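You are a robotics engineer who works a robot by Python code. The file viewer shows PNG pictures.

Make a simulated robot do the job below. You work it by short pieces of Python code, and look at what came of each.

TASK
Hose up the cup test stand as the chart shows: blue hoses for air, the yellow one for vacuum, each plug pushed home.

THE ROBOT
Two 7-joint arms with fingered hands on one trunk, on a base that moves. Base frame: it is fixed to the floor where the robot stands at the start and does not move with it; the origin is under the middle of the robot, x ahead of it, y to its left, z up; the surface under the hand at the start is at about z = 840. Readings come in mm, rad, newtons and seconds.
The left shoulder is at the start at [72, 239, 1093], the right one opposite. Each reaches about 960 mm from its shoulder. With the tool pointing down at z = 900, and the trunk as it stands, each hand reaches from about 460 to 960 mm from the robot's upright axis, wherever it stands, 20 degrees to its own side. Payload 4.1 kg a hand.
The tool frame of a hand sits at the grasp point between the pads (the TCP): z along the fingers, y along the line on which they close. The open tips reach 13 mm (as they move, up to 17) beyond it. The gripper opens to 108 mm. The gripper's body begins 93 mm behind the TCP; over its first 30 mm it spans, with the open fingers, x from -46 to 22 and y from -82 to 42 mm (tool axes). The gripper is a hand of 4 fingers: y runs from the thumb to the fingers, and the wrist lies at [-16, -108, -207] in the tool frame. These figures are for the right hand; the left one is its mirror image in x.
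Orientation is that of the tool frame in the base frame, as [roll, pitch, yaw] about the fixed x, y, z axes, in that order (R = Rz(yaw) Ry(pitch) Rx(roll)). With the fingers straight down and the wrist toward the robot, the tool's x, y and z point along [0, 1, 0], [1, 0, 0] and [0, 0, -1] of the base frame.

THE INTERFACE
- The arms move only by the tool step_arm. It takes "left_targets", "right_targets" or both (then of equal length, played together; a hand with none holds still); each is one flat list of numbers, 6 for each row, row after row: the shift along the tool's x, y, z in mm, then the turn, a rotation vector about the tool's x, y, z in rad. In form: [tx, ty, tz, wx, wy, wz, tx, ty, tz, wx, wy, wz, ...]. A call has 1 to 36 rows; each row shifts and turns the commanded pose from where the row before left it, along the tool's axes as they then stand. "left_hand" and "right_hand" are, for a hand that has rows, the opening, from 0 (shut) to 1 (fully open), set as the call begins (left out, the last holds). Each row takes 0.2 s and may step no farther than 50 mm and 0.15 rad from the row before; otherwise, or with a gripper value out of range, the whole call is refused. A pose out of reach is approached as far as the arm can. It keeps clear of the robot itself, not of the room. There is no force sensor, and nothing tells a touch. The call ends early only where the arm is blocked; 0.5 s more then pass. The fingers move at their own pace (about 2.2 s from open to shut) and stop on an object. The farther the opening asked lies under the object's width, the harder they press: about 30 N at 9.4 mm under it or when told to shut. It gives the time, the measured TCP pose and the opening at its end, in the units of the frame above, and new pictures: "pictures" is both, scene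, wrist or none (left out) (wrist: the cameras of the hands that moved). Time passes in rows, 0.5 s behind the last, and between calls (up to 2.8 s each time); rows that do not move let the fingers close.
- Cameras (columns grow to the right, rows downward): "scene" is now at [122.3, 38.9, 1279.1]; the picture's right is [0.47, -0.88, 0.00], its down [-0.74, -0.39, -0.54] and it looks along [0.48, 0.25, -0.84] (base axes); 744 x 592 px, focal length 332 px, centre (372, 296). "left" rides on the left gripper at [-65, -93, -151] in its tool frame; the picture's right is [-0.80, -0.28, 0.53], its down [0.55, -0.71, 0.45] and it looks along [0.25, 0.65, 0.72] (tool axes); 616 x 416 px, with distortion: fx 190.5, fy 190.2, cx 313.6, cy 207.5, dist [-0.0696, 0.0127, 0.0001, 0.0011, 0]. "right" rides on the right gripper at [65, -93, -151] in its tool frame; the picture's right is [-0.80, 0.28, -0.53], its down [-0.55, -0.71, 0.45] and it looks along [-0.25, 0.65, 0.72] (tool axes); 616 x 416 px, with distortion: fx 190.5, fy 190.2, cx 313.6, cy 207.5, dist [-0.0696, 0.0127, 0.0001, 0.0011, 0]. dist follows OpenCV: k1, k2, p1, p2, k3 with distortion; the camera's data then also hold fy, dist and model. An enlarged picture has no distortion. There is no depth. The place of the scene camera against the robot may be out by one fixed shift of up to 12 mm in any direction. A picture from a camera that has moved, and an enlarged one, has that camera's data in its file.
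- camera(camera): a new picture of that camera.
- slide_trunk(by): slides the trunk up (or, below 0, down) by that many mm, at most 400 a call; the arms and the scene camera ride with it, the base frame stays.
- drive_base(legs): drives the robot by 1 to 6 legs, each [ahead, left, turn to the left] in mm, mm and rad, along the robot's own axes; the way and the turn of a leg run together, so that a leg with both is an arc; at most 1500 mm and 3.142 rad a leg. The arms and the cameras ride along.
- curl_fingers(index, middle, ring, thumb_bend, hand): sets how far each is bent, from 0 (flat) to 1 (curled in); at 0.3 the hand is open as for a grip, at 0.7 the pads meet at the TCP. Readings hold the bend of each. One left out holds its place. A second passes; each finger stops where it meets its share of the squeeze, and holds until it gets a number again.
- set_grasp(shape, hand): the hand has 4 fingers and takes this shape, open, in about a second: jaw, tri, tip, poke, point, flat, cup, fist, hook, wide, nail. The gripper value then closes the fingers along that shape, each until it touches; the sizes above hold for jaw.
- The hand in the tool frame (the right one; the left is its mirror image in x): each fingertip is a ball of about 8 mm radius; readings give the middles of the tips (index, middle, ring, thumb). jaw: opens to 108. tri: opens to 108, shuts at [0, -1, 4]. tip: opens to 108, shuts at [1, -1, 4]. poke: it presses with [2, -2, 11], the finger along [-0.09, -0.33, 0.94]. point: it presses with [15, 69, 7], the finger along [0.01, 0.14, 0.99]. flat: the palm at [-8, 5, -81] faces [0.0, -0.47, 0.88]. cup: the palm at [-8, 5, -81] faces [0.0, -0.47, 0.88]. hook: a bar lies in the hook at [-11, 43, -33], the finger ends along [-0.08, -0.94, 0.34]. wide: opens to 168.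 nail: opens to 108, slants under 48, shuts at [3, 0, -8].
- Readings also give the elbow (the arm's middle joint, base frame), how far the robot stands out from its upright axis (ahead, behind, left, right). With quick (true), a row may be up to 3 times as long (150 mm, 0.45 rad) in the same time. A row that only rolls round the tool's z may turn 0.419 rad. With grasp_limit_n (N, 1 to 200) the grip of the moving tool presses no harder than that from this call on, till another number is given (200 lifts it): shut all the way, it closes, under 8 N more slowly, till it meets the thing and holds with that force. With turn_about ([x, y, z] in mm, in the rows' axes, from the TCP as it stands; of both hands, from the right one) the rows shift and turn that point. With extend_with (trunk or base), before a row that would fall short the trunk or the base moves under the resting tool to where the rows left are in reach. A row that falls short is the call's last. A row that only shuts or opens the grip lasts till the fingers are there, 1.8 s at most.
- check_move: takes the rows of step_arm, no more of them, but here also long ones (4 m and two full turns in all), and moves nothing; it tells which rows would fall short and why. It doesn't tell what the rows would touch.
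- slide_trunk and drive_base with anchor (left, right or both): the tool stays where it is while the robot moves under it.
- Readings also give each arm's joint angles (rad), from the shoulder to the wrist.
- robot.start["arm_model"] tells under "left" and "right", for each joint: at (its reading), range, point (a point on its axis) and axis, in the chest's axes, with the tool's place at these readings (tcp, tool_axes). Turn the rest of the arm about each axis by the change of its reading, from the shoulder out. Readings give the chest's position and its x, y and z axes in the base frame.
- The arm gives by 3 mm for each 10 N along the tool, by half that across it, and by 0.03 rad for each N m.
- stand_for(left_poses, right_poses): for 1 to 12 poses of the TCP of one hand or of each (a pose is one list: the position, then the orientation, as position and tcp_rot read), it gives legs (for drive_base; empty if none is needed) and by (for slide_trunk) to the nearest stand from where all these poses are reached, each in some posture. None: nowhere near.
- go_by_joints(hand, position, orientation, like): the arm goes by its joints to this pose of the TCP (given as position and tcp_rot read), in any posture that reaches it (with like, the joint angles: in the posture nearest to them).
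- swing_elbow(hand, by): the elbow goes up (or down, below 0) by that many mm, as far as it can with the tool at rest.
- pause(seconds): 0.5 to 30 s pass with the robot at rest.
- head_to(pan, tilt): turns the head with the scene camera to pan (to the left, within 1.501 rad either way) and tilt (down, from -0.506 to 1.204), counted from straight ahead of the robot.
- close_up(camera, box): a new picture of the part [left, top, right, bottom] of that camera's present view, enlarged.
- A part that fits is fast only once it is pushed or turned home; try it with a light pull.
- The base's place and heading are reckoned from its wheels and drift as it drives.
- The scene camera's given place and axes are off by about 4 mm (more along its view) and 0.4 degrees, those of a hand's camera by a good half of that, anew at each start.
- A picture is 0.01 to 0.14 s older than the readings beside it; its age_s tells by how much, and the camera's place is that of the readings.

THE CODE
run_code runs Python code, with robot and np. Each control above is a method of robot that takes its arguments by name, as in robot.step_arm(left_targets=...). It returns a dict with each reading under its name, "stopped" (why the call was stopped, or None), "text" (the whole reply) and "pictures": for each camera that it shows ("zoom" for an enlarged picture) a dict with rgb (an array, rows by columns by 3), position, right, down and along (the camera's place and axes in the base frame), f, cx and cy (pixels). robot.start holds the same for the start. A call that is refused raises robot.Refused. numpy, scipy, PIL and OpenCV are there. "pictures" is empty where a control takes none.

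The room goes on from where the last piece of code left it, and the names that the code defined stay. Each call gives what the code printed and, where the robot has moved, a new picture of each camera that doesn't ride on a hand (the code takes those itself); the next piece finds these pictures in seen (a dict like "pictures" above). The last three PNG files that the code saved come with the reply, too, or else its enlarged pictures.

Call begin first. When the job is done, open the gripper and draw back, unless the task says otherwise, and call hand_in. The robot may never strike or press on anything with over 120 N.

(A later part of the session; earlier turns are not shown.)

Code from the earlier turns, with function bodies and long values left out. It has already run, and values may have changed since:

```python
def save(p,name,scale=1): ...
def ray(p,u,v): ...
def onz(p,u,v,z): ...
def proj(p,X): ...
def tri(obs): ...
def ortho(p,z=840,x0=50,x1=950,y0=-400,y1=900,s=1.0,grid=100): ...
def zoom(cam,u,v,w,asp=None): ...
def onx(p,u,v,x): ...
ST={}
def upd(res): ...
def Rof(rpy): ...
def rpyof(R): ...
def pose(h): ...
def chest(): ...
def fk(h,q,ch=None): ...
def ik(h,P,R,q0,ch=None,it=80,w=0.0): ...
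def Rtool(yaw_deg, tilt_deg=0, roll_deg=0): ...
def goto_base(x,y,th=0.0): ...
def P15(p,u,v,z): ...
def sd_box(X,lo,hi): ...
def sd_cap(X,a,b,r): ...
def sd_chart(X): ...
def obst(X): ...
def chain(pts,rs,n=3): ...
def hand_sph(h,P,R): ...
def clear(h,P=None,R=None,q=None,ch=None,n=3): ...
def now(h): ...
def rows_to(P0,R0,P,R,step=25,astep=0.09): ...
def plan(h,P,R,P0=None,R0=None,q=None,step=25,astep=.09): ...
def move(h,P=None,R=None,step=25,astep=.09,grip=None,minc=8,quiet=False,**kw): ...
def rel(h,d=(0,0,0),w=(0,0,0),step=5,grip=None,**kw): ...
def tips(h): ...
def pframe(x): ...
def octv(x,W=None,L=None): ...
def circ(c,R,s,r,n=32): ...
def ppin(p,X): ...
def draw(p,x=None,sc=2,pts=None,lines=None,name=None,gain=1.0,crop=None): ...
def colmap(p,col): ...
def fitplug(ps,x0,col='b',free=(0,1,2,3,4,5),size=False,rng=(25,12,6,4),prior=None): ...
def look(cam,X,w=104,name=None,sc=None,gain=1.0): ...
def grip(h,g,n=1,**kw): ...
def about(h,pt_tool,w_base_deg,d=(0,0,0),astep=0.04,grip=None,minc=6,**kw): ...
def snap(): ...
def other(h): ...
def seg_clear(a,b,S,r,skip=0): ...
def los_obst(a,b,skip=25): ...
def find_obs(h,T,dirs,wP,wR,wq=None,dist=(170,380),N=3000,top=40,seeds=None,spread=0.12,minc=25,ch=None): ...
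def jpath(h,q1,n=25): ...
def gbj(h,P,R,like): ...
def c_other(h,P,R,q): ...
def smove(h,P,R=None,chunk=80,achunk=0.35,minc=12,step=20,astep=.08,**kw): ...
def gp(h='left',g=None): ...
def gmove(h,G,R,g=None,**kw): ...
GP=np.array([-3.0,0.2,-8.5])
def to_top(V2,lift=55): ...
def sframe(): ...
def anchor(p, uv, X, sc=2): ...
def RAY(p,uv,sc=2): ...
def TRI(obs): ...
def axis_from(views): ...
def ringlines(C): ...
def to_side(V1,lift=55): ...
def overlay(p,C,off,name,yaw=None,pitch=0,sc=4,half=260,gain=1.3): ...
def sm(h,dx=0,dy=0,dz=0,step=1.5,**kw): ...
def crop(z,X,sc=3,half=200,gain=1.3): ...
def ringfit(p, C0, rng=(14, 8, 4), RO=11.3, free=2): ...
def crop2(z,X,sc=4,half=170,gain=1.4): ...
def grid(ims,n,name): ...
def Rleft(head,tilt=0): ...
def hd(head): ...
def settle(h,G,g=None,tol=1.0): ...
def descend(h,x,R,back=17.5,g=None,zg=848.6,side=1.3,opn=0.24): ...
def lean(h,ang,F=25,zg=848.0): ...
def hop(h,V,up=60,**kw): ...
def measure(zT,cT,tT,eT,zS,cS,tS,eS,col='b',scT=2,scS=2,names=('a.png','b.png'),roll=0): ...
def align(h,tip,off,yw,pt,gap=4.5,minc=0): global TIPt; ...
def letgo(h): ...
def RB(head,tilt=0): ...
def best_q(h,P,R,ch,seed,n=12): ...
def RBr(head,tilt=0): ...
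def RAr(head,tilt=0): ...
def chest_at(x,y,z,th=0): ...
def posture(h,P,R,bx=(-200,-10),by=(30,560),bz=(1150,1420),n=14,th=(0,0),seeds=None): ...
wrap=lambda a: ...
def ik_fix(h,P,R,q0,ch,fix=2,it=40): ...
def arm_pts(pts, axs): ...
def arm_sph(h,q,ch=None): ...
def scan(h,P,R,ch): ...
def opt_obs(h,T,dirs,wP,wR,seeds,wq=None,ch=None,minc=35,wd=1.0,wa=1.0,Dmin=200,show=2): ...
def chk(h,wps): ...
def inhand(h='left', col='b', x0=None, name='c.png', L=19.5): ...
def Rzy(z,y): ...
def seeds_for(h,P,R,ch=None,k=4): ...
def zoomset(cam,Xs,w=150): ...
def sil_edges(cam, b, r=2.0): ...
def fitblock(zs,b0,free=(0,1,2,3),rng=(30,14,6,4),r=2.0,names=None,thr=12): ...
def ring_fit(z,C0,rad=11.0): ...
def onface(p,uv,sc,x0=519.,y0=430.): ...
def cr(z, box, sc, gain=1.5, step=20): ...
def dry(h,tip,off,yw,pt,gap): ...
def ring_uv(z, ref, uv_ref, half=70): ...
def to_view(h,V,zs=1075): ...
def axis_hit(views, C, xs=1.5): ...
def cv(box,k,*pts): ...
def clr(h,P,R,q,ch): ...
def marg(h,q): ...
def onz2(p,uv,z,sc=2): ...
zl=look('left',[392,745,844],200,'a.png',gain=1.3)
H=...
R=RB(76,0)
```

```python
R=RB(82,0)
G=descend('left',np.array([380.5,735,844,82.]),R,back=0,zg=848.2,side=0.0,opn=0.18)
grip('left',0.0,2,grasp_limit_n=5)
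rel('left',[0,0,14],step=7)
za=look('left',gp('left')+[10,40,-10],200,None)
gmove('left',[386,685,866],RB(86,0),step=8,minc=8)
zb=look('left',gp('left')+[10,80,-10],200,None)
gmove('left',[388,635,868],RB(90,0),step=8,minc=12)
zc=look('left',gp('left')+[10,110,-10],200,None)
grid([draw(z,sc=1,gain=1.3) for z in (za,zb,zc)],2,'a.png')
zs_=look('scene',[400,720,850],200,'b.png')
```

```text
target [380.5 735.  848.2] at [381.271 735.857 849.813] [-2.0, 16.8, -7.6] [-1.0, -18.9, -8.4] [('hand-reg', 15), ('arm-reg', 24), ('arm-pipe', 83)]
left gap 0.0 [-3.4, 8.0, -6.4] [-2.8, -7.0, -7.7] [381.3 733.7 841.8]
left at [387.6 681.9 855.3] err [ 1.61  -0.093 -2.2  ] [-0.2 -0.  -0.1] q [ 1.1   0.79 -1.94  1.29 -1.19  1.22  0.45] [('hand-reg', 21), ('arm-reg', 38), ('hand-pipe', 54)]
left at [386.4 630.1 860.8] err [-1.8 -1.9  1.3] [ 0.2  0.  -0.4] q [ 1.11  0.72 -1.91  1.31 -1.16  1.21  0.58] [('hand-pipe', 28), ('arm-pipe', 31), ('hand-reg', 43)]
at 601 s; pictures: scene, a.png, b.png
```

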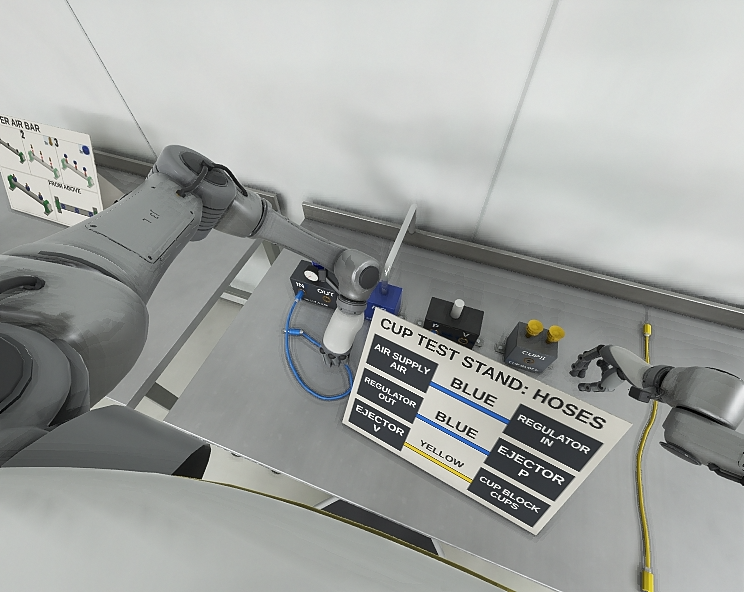

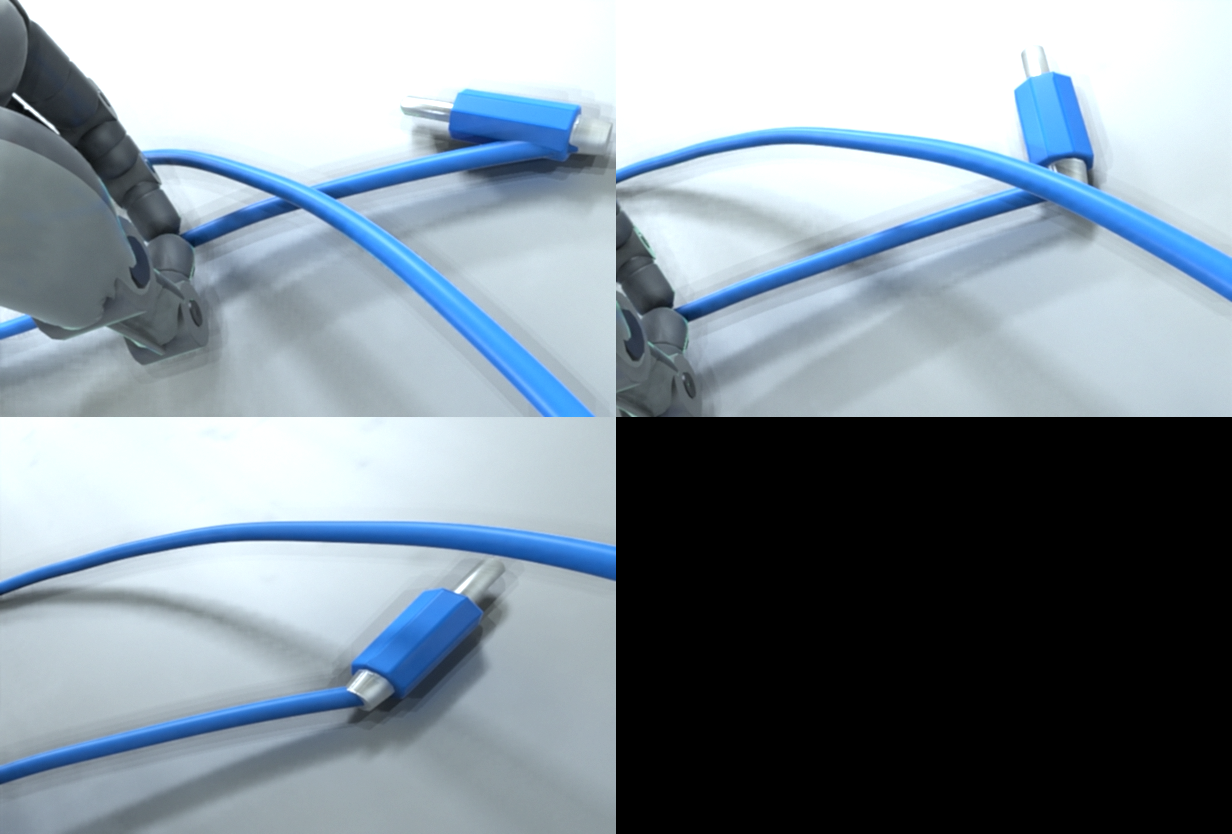

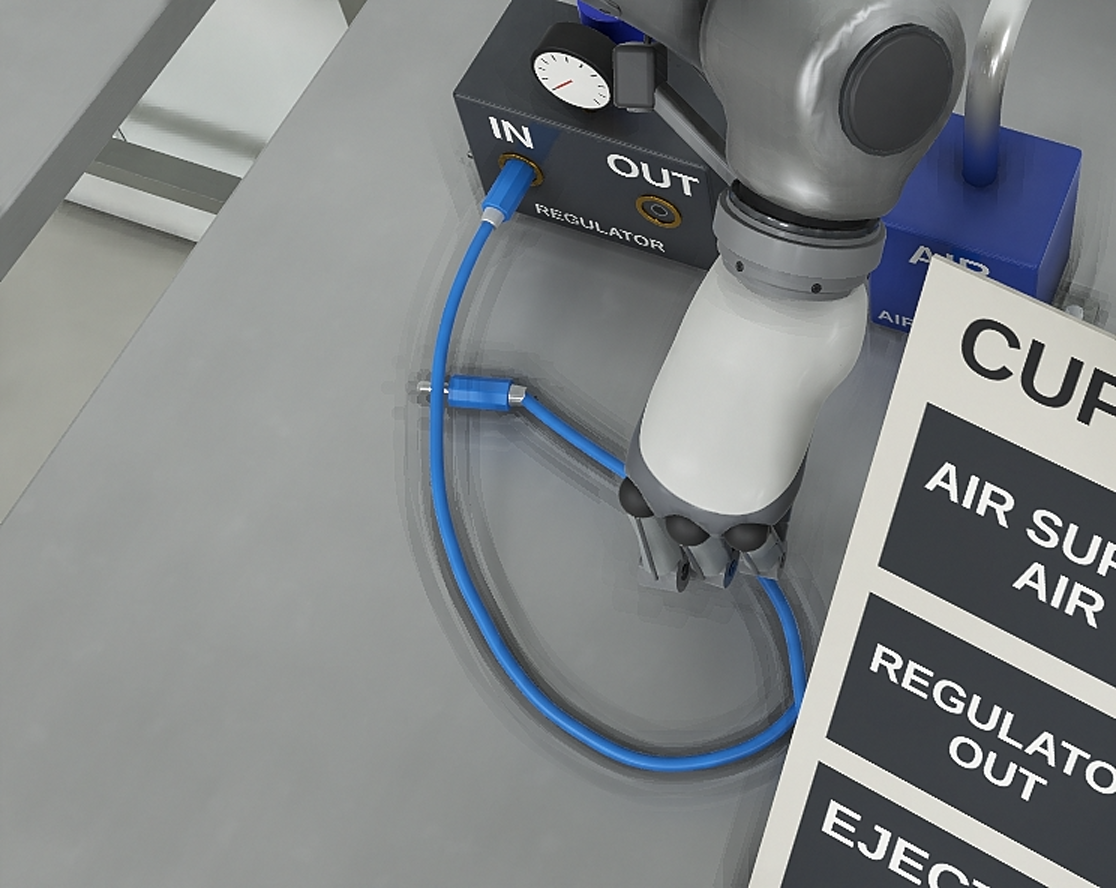

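```python
gmove('left',[388,632,905],RB(88,0),step=8,minc=12)
za=look('left',gp('left')+[10,110,-30],220,None)
gmove('left',[388,635,960],RB(85,0),step=8,minc=12)
zb=look('left',gp('left')+[10,110,-30],220,None)
grid([draw(z,sc=1,gain=1.3) for z in (za,zb)],2,'a.png')
zs_=look('scene',[400,720,880],200,'b.png')
```

```text
left at [386.4 630.8 896.4] err [-1.695  1.805 -0.1  ] [ 0.  -0.3  0.3] q [ 1.16  0.77 -1.91  1.4  -1.17  1.24  0.61] [('hand-chart', 42), ('arm-chart', 50), ('hand-pipe', 52)]
left at [388.5 630.1 951.6] err [ 0.562 -1.894  0.1  ] [-0.1 -0.1  0.2] q [ 1.25  0.84 -1.89  1.52 -1.17  1.3   0.64] [('hand-chart', 41), ('arm-chart', 70), ('hand-air', 76)]
at 605 s; pictures: scene, a.png, b.png
```

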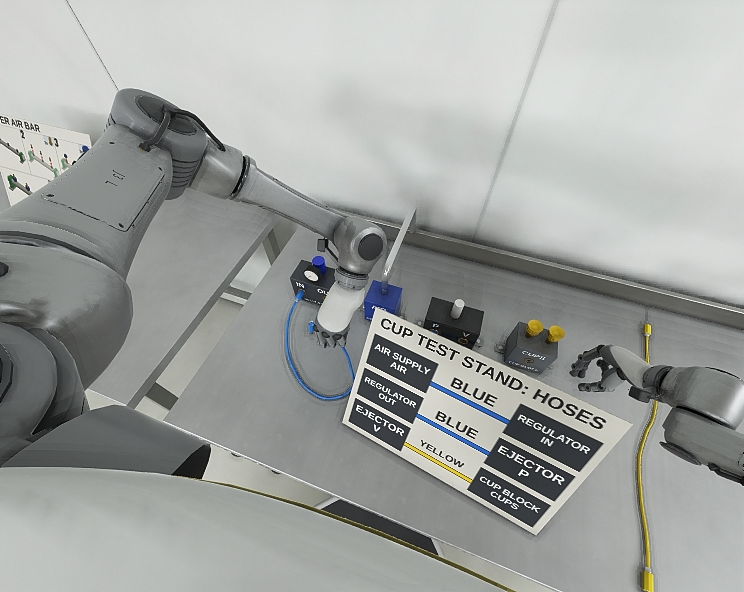

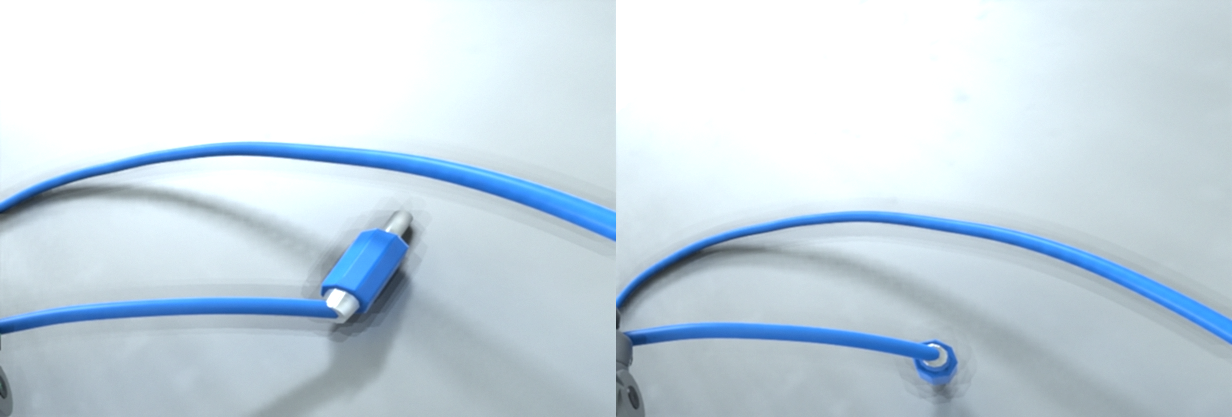

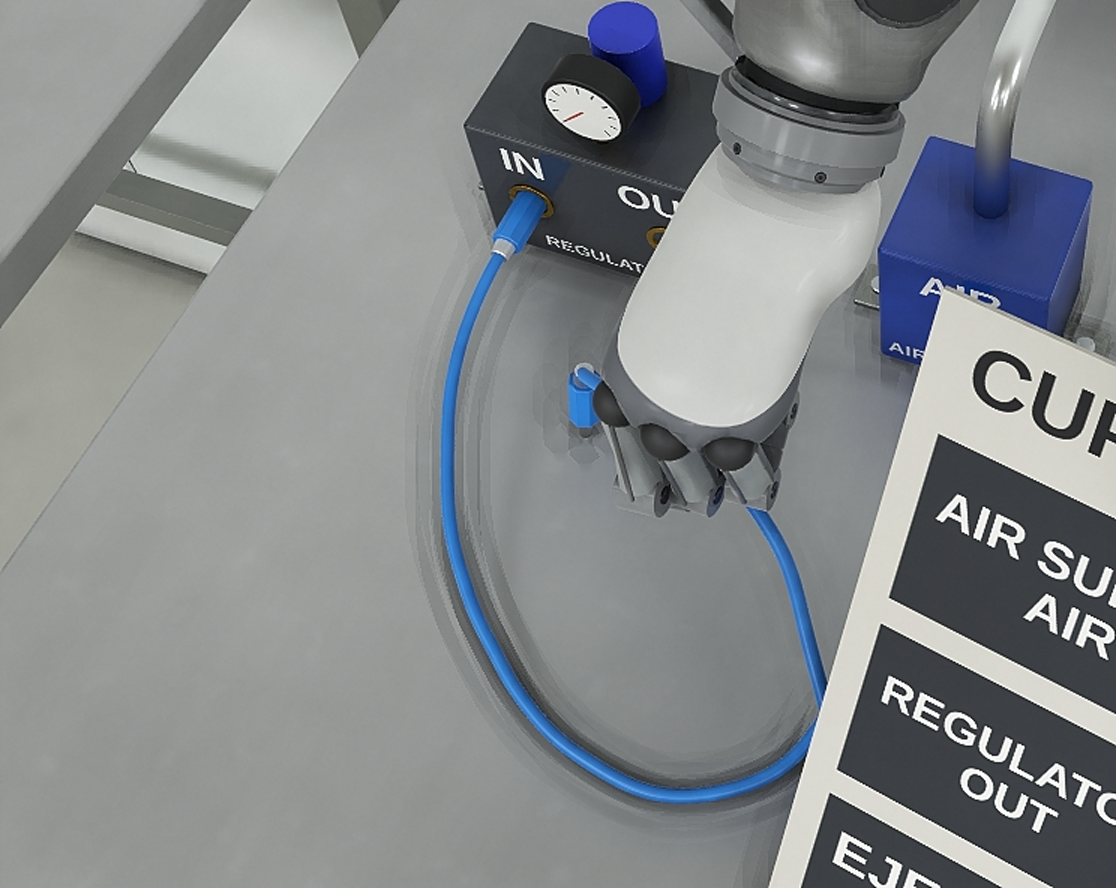

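```python
E,e=TRI([(zb,(318,356),1),(zs_,(584,372),1.5)]);print(E,e,gp('left'),E-gp('left'))
for G,hd_ in (([395,690,995],78),([405,745,995],68),([405,750,950],68),([395,745,900],72),([383,738,860],78),([375,740,900],65),([365,740,860],70)):
    R=RB(hd_,0);P=np.array(G)-R@GP;q,e=ik('left',P,R,ST['left_joint angles']);print(G,hd_,marg('left',q),clr('left',P,R,q,chest()))
```

```text
[432.462 722.11  889.66 ] [0.1, 0.1] [388.54  633.116 960.097] [ 43.922  88.994 -70.437]
[395, 690, 995] 78 0.62 [('hand-reg', 85), ('hand-chart', 91), ('hand-air', 109), ('arm-chart', 114)]
[405, 745, 995] 68 0.58 [('hand-reg', 61), ('hand-chart', 135), ('hand-air', 136), ('arm-chart', 139)]
[405, 750, 950] 68 0.61 [('hand-reg', 53), ('hand-table', 100), ('arm-chart', 123), ('arm-reg', 123)]
[395, 745, 900] 72 0.61 [('hand-reg', 45), ('hand-table', 50), ('arm-reg', 74), ('arm-pipe', 98)]
[383, 738, 860] 78 0.62 [('hand-table', 10), ('hand-reg', 17), ('arm-reg', 34), ('arm-pipe', 85)]
[375, 740, 900] 65 0.58 [('hand-reg', 50), ('hand-table', 50), ('arm-reg', 76), ('arm-chart', 88)]
[365, 740, 860] 70 0.58 [('hand-table', 10), ('hand-reg', 28), ('arm-reg', 38), ('hand-pipe', 91)]
at 605 s; pictures: none, as the robot has not moved
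```

```python
gmove('left',[388,650,1000],RB(85,12),step=8,minc=12)
za=look('left',gp('left')+[30,90,-60],220,None);zs1=look('scene',[400,720,880],200,None)
grid([draw(za,sc=1,gain=1.3)],1,'a.png');draw(zs1,sc=1.5,name='b.png')
```

```text
left at [391.2 651.6 992.2] err [3.102 2.78  1.138] [-0.3 -0.2 -0.3] q [ 1.38  0.82 -1.96  1.59 -1.2   1.39  0.82] [('hand-chart', 38), ('arm-chart', 81), ('hand-air', 102)]
at 608 s; pictures: scene, a.png, b.png
```

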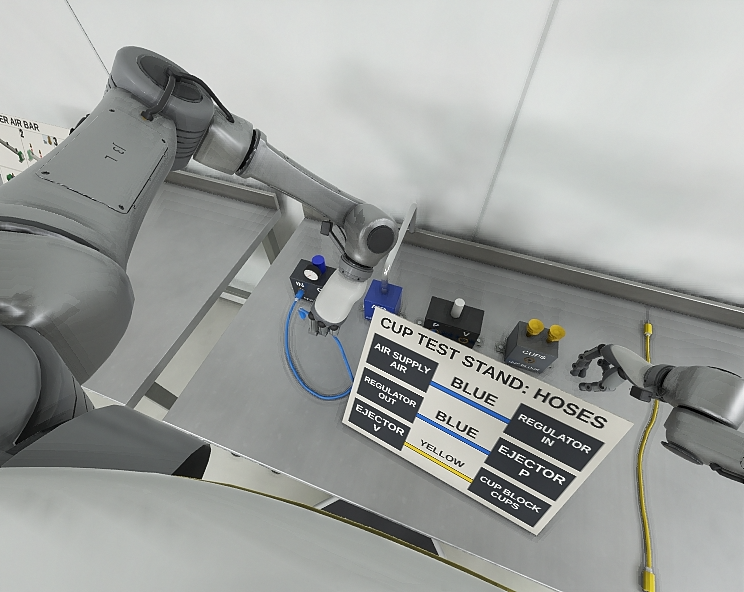

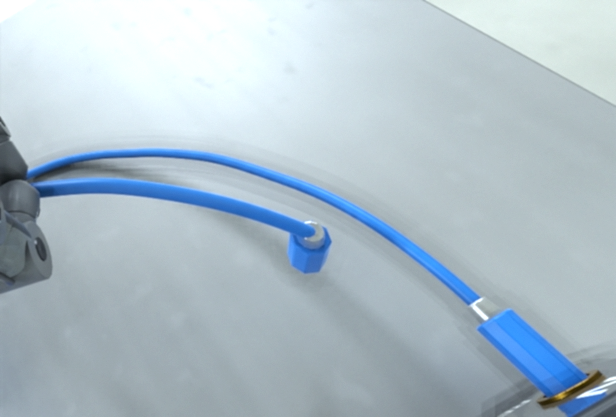

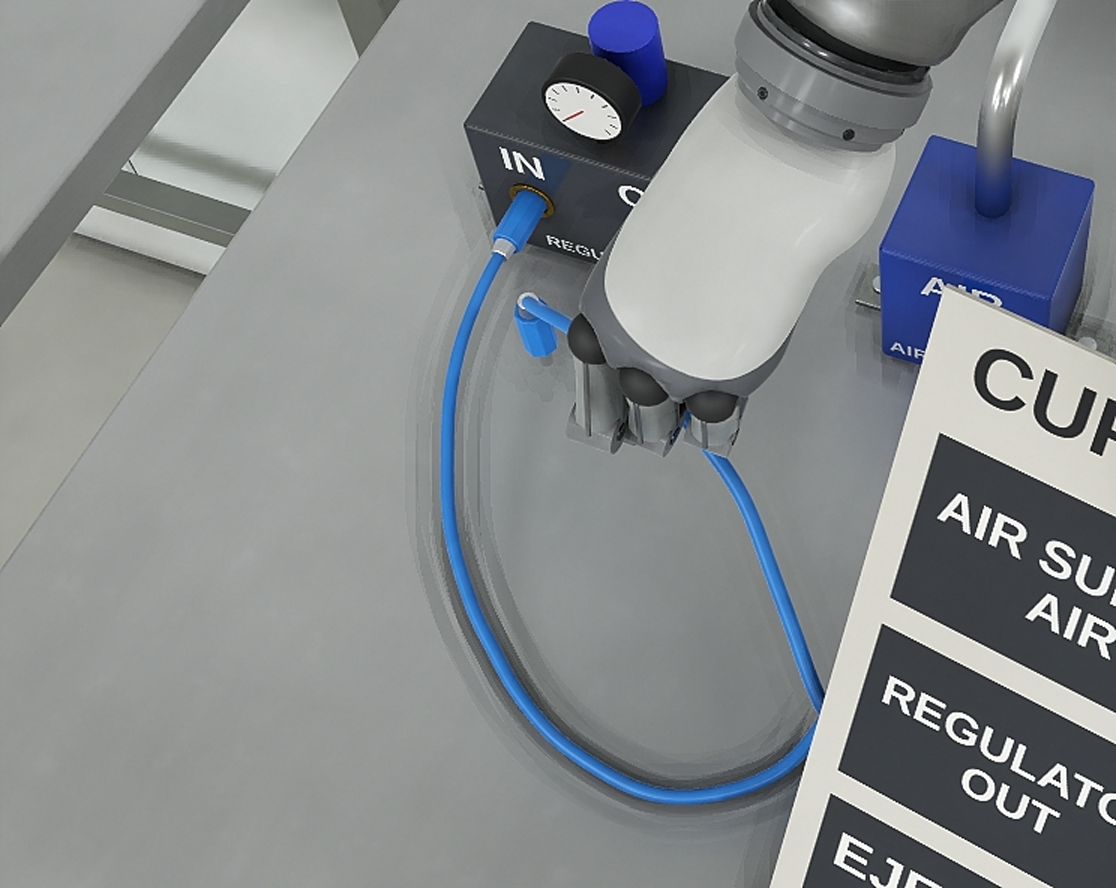

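```python
E,e=TRI([(za,(313,234),1),(zs1,(527,301),1.5)]);print(E,e,gp('left'),E-gp('left'))
if E[2]-50>880:
    gmove('left',[395,745,1000],RB(82,12),step=8,minc=12)
    za=look('left',gp('left')+[30,90,-60],220,'a.png',sc=1.5,gain=1.2);zs1=look('scene',[420,780,880],200,'b.png')
```

```text
[434.049 743.13  933.396] [0.0, 0.0] [ 391.081  652.832 1001.131] [ 42.967  90.299 -67.734]
left at [394.  742.5 991.6] err [-1.036 -1.316  0.538] [0.2 0.1 0.2] q [ 1.36  0.97 -2.01  1.58 -1.27  1.4   0.64] [('hand-reg', 69), ('hand-chart', 117), ('arm-chart', 120)]
at 613 s; pictures: scene, a.png, b.png
```

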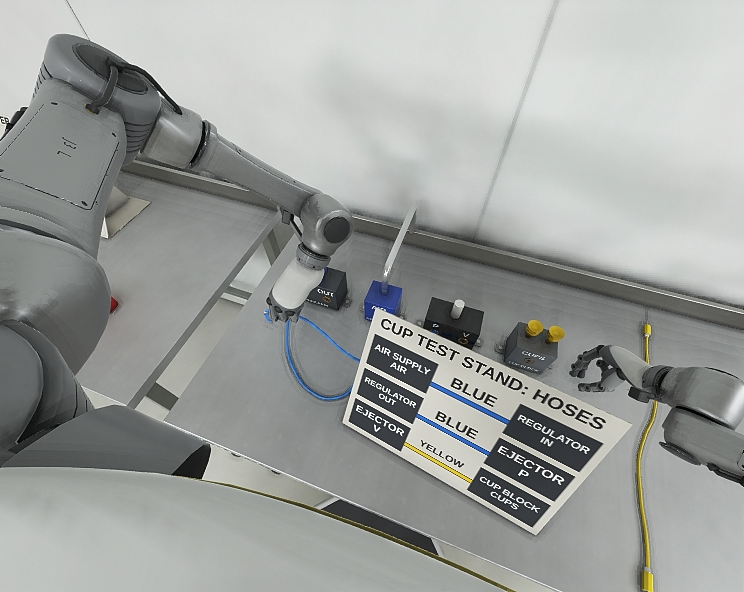

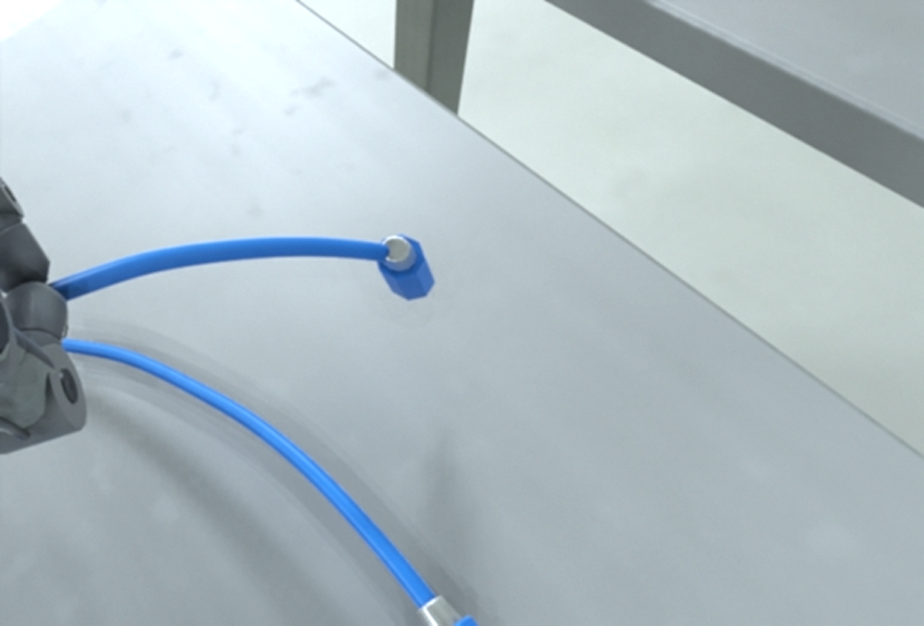

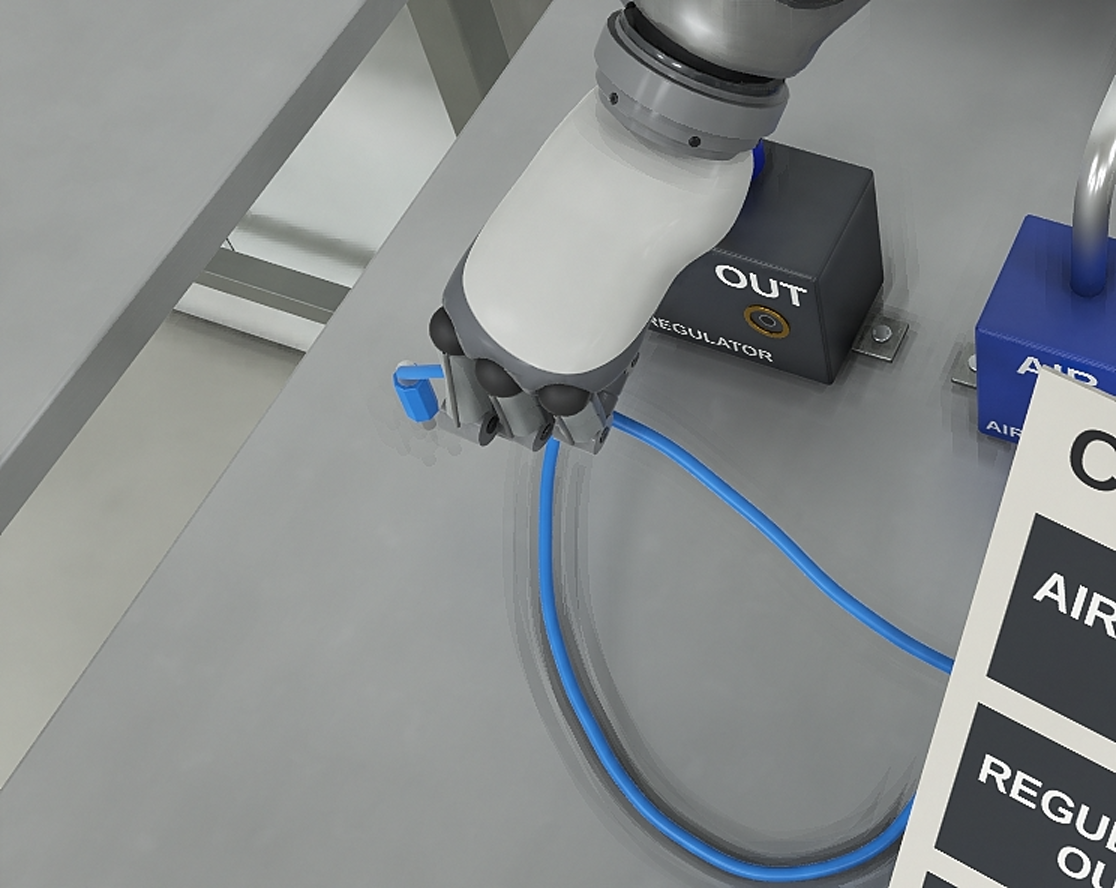

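```python
E,e=TRI([(za,(397,249),1.5),(zs1,(406,373),1.5)]);print(E,e,gp('left'),E-gp('left'))
gmove('left',[408,762,975],RB(66,4),step=8,minc=12)
za=look('left',gp('left')+[40,90,-60],220,'a.png',sc=1.5,gain=1.2);zs1=look('scene',[420,780,880],200,'b.png')
```

```text
[403.785 836.833 932.824] [3.1, 3.1] [ 393.969  743.65  1000.542] [  9.816  93.183 -67.718]
left at [405.4 761.9 963.9] err [-1.807  2.174 -2.411] [-0.   0.2 -0.1] q [ 1.32  0.98 -2.01  1.53 -1.36  1.38  0.3 ] [('hand-reg', 56), ('arm-chart', 124), ('hand-chart', 133)]
at 617 s; pictures: scene, a.png, b.png
```

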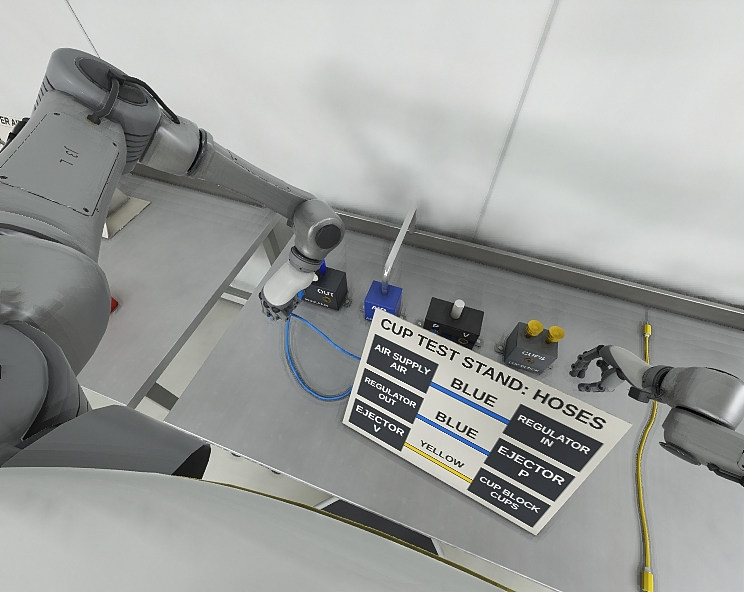

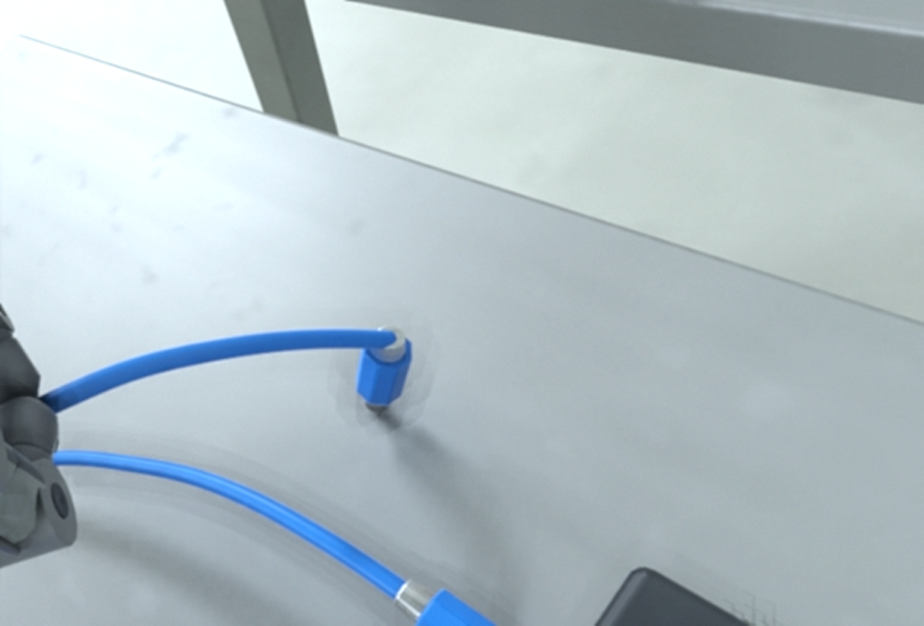

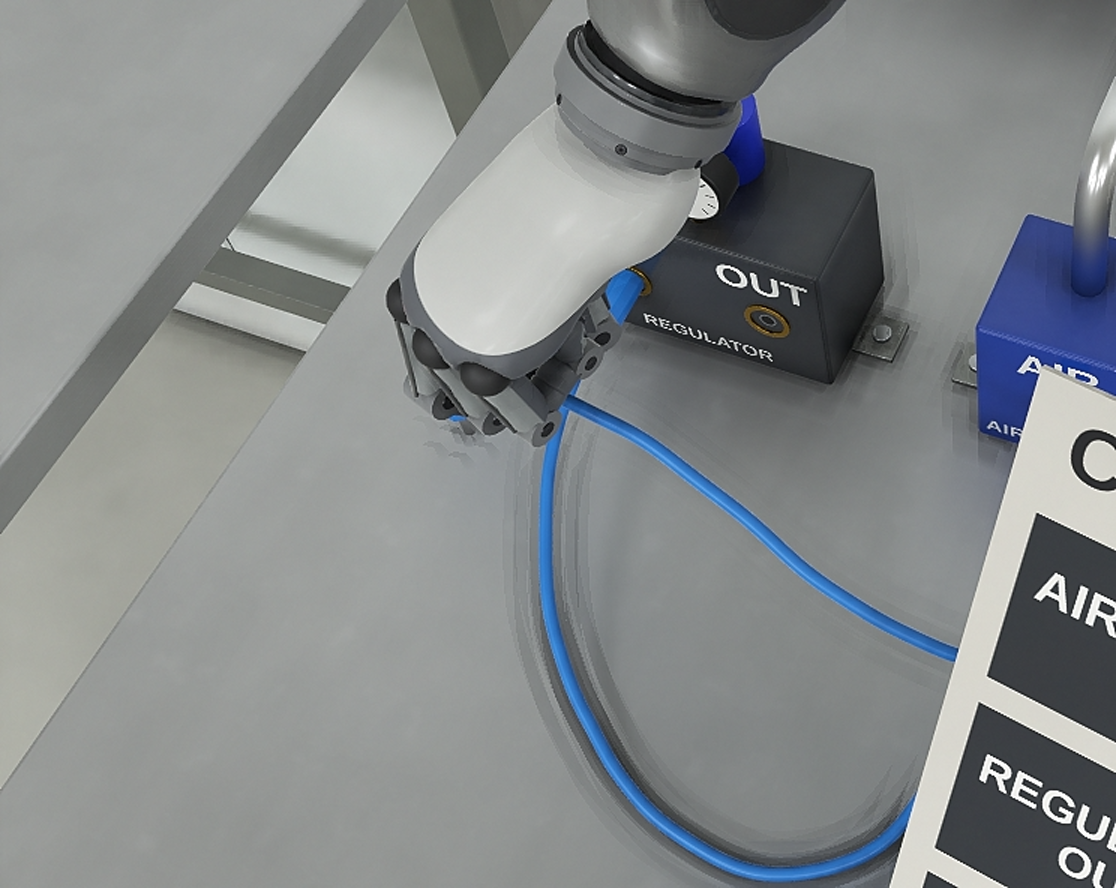

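```python
print('tip',onz2(za,(376,405),843,1.5).round(),'end',onz2(za,(390,341),890,1.5).round(),gp('left').round())
```

```text
tip [428. 840. 843.] end [434. 848. 890.] [406. 764. 973.]
at 617 s; pictures: none, as the robot has not moved
```

```python
gmove('left',[408,762,988],RB(66,4),step=8,minc=12,quiet=True)
gmove('left',[440,765,990],RB(58,4),step=8,minc=12)
gmove('left',[438,765,968],RB(58,2),step=6,minc=12)
za=look('left',gp('left')+[40,90,-60],220,None);print('tip?',gp('left'))
gmove('left',[418,757,935],RB(62,0),step=6,minc=12)
zb=look('left',gp('left')+[40,90,-50],220,None)
gmove('left',[398,746,895],RB(66,0),step=6,minc=12)
zc=look('left',gp('left')+[40,90,-30],220,None)
grid([draw(z,sc=1,gain=1.2) for z in (za,zb,zc)],2,'a.png');zs1=look('scene',[420,780,880],200,'b.png')
```

```text
left at [441.4 764.1 981. ] err [ 2.502  1.241 -0.311] [ 0.2  0.  -0.2] q [ 1.37  0.95 -2.    1.48 -1.4   1.44  0.17] [('hand-reg', 27), ('hand-air', 133), ('arm-chart', 136)]
left at [437.4 761.1 959. ] err [ 0.662 -1.503 -0.4  ] [ 0.1 -0.1 -0.2] q [ 1.32  0.93 -2.    1.44 -1.4   1.41  0.13] [('hand-reg', 26), ('hand-air', 123), ('hand-pipe', 126)]
tip? [438.65  763.474 967.608]
left at [415.1 753.8 928. ] err [-1.668 -0.457  1.5  ] [-0.2 -0.1 -0.1] q [ 1.25  0.92 -1.98  1.42 -1.37  1.36  0.16] [('hand-reg', 41), ('arm-reg', 112), ('hand-pipe', 115)]
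left at [398.1 744.5 885.7] err [ 1.138  1.322 -0.8  ] [-0.   0.4 -0. ] q [ 1.19  0.87 -2.    1.36 -1.34  1.3   0.21] [('hand-reg', 37), ('arm-reg', 74), ('hand-pipe', 90)]
at 626 s; pictures: scene, a.png, b.png
```

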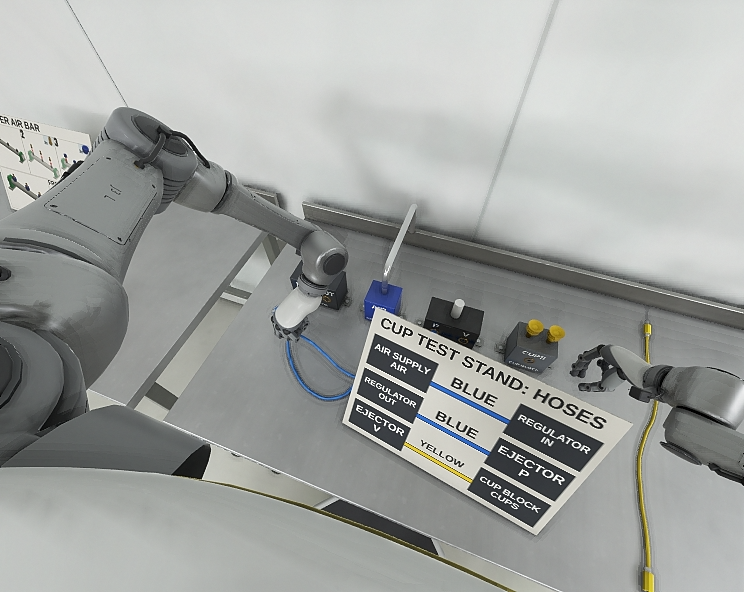

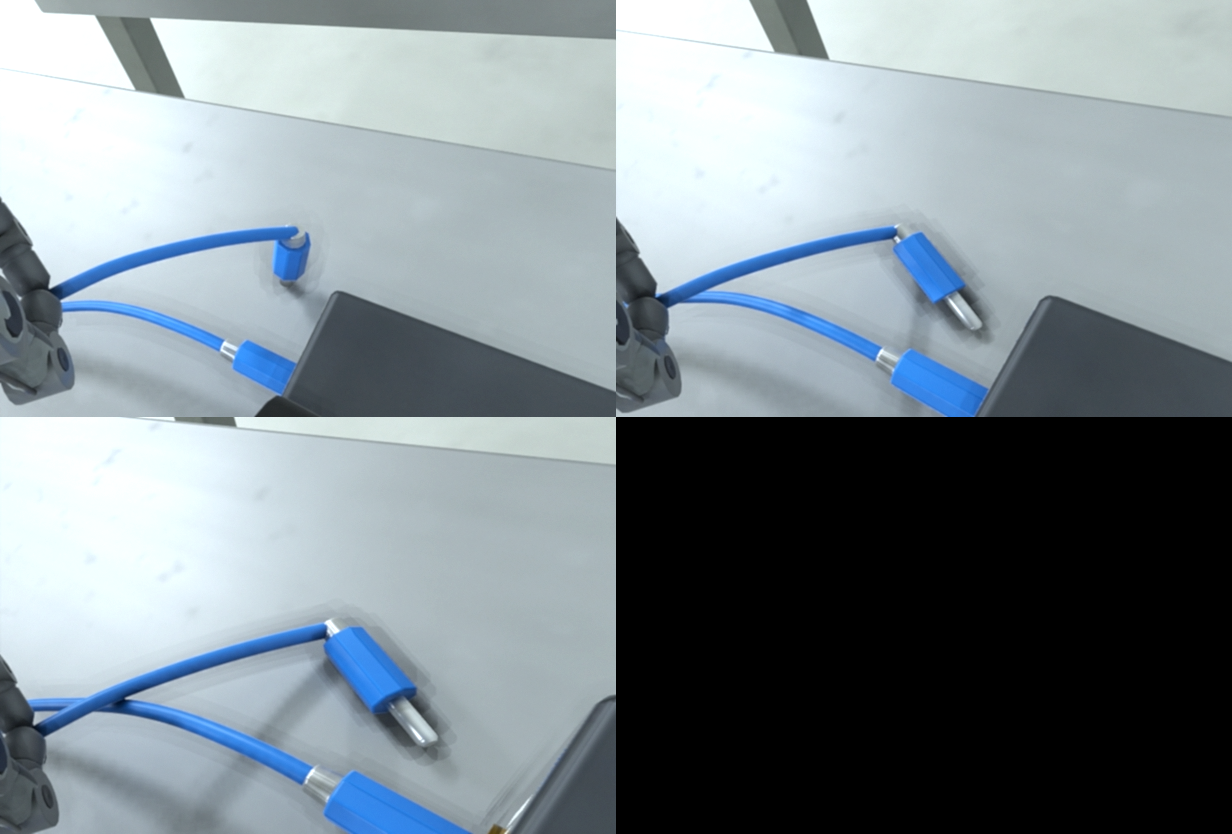

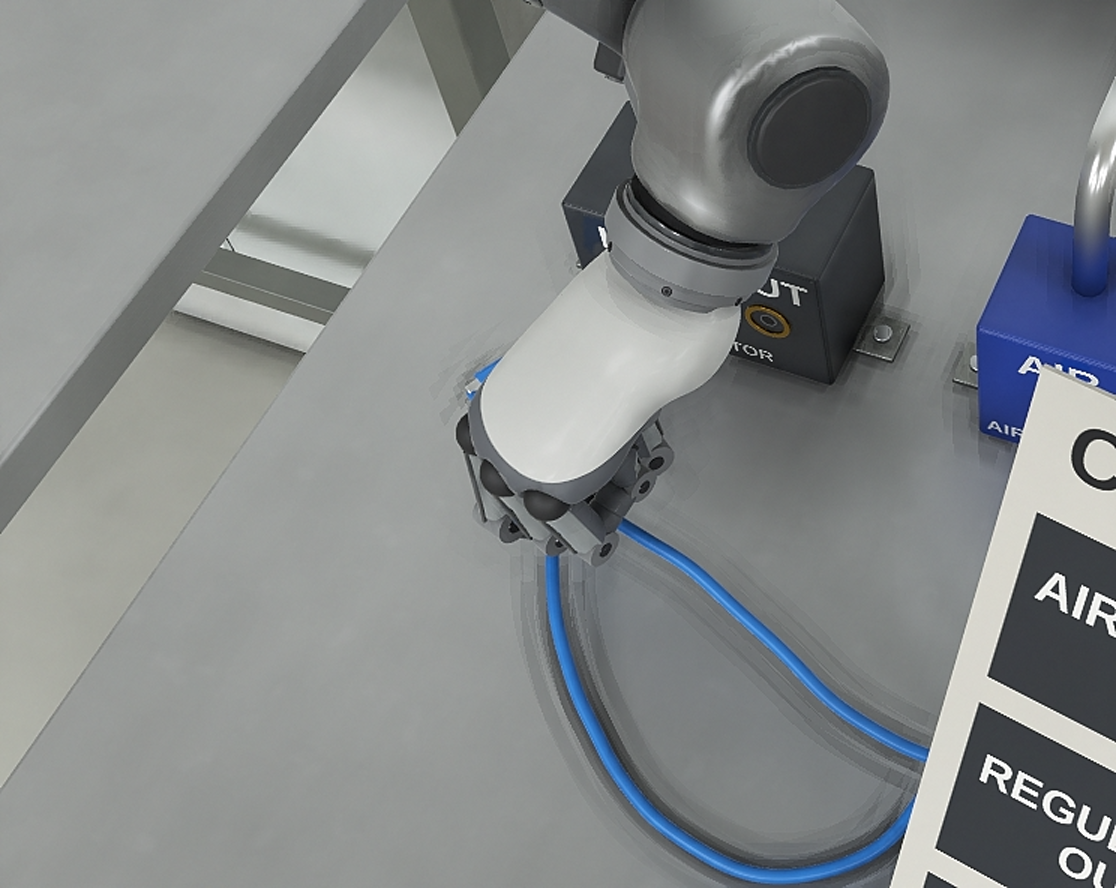

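```python
gmove('left',[378,738,868],RB(72,0),step=6,minc=10)
gmove('left',[372,736,857],RB(72,0),step=5,minc=5)
grip('left',0.2,2)
rel('left',[0,0,70],step=12)
smove('left',[425,835,960],RB(-10,0),minc=20)
zl=look('left',[445,838,847],150,'a.png',gain=1.2);zs1=look('scene',[420,780,880],200,'b.png')
```

```text
left at [379.  735.4 858.6] err [ 1.737  0.315 -0.9  ] [-0.1 -0.4  0.1] q [ 1.12  0.85 -1.99  1.35 -1.32  1.24  0.29] [('hand-reg', 23), ('arm-reg', 45), ('hand-pipe', 87)]
left at [370.3 733.9 850.5] err [-0.963  0.815  2.   ] [ 0.3 -0.1 -0. ] q [ 1.11  0.84 -1.99  1.35 -1.33  1.23  0.3 ] [('hand-reg', 23), ('arm-reg', 37), ('arm-pipe', 85)]
left gap 21.5 [-2.3, 18.5, -6.8] [0.3, -20.4, -8.8] [370.3 734.1 850.6]
left at [424.8 835.1 958.9] err [-0.2  0.1 -1.1] [-0.   0.3 -0.3] q [ 1.42  1.09 -2.17  1.83 -2.16  1.21 -0.43] [('hand-reg', 85), ('hand-chart', 151), ('arm-chart', 151)]
at 637 s; pictures: scene, a.png, b.png
```

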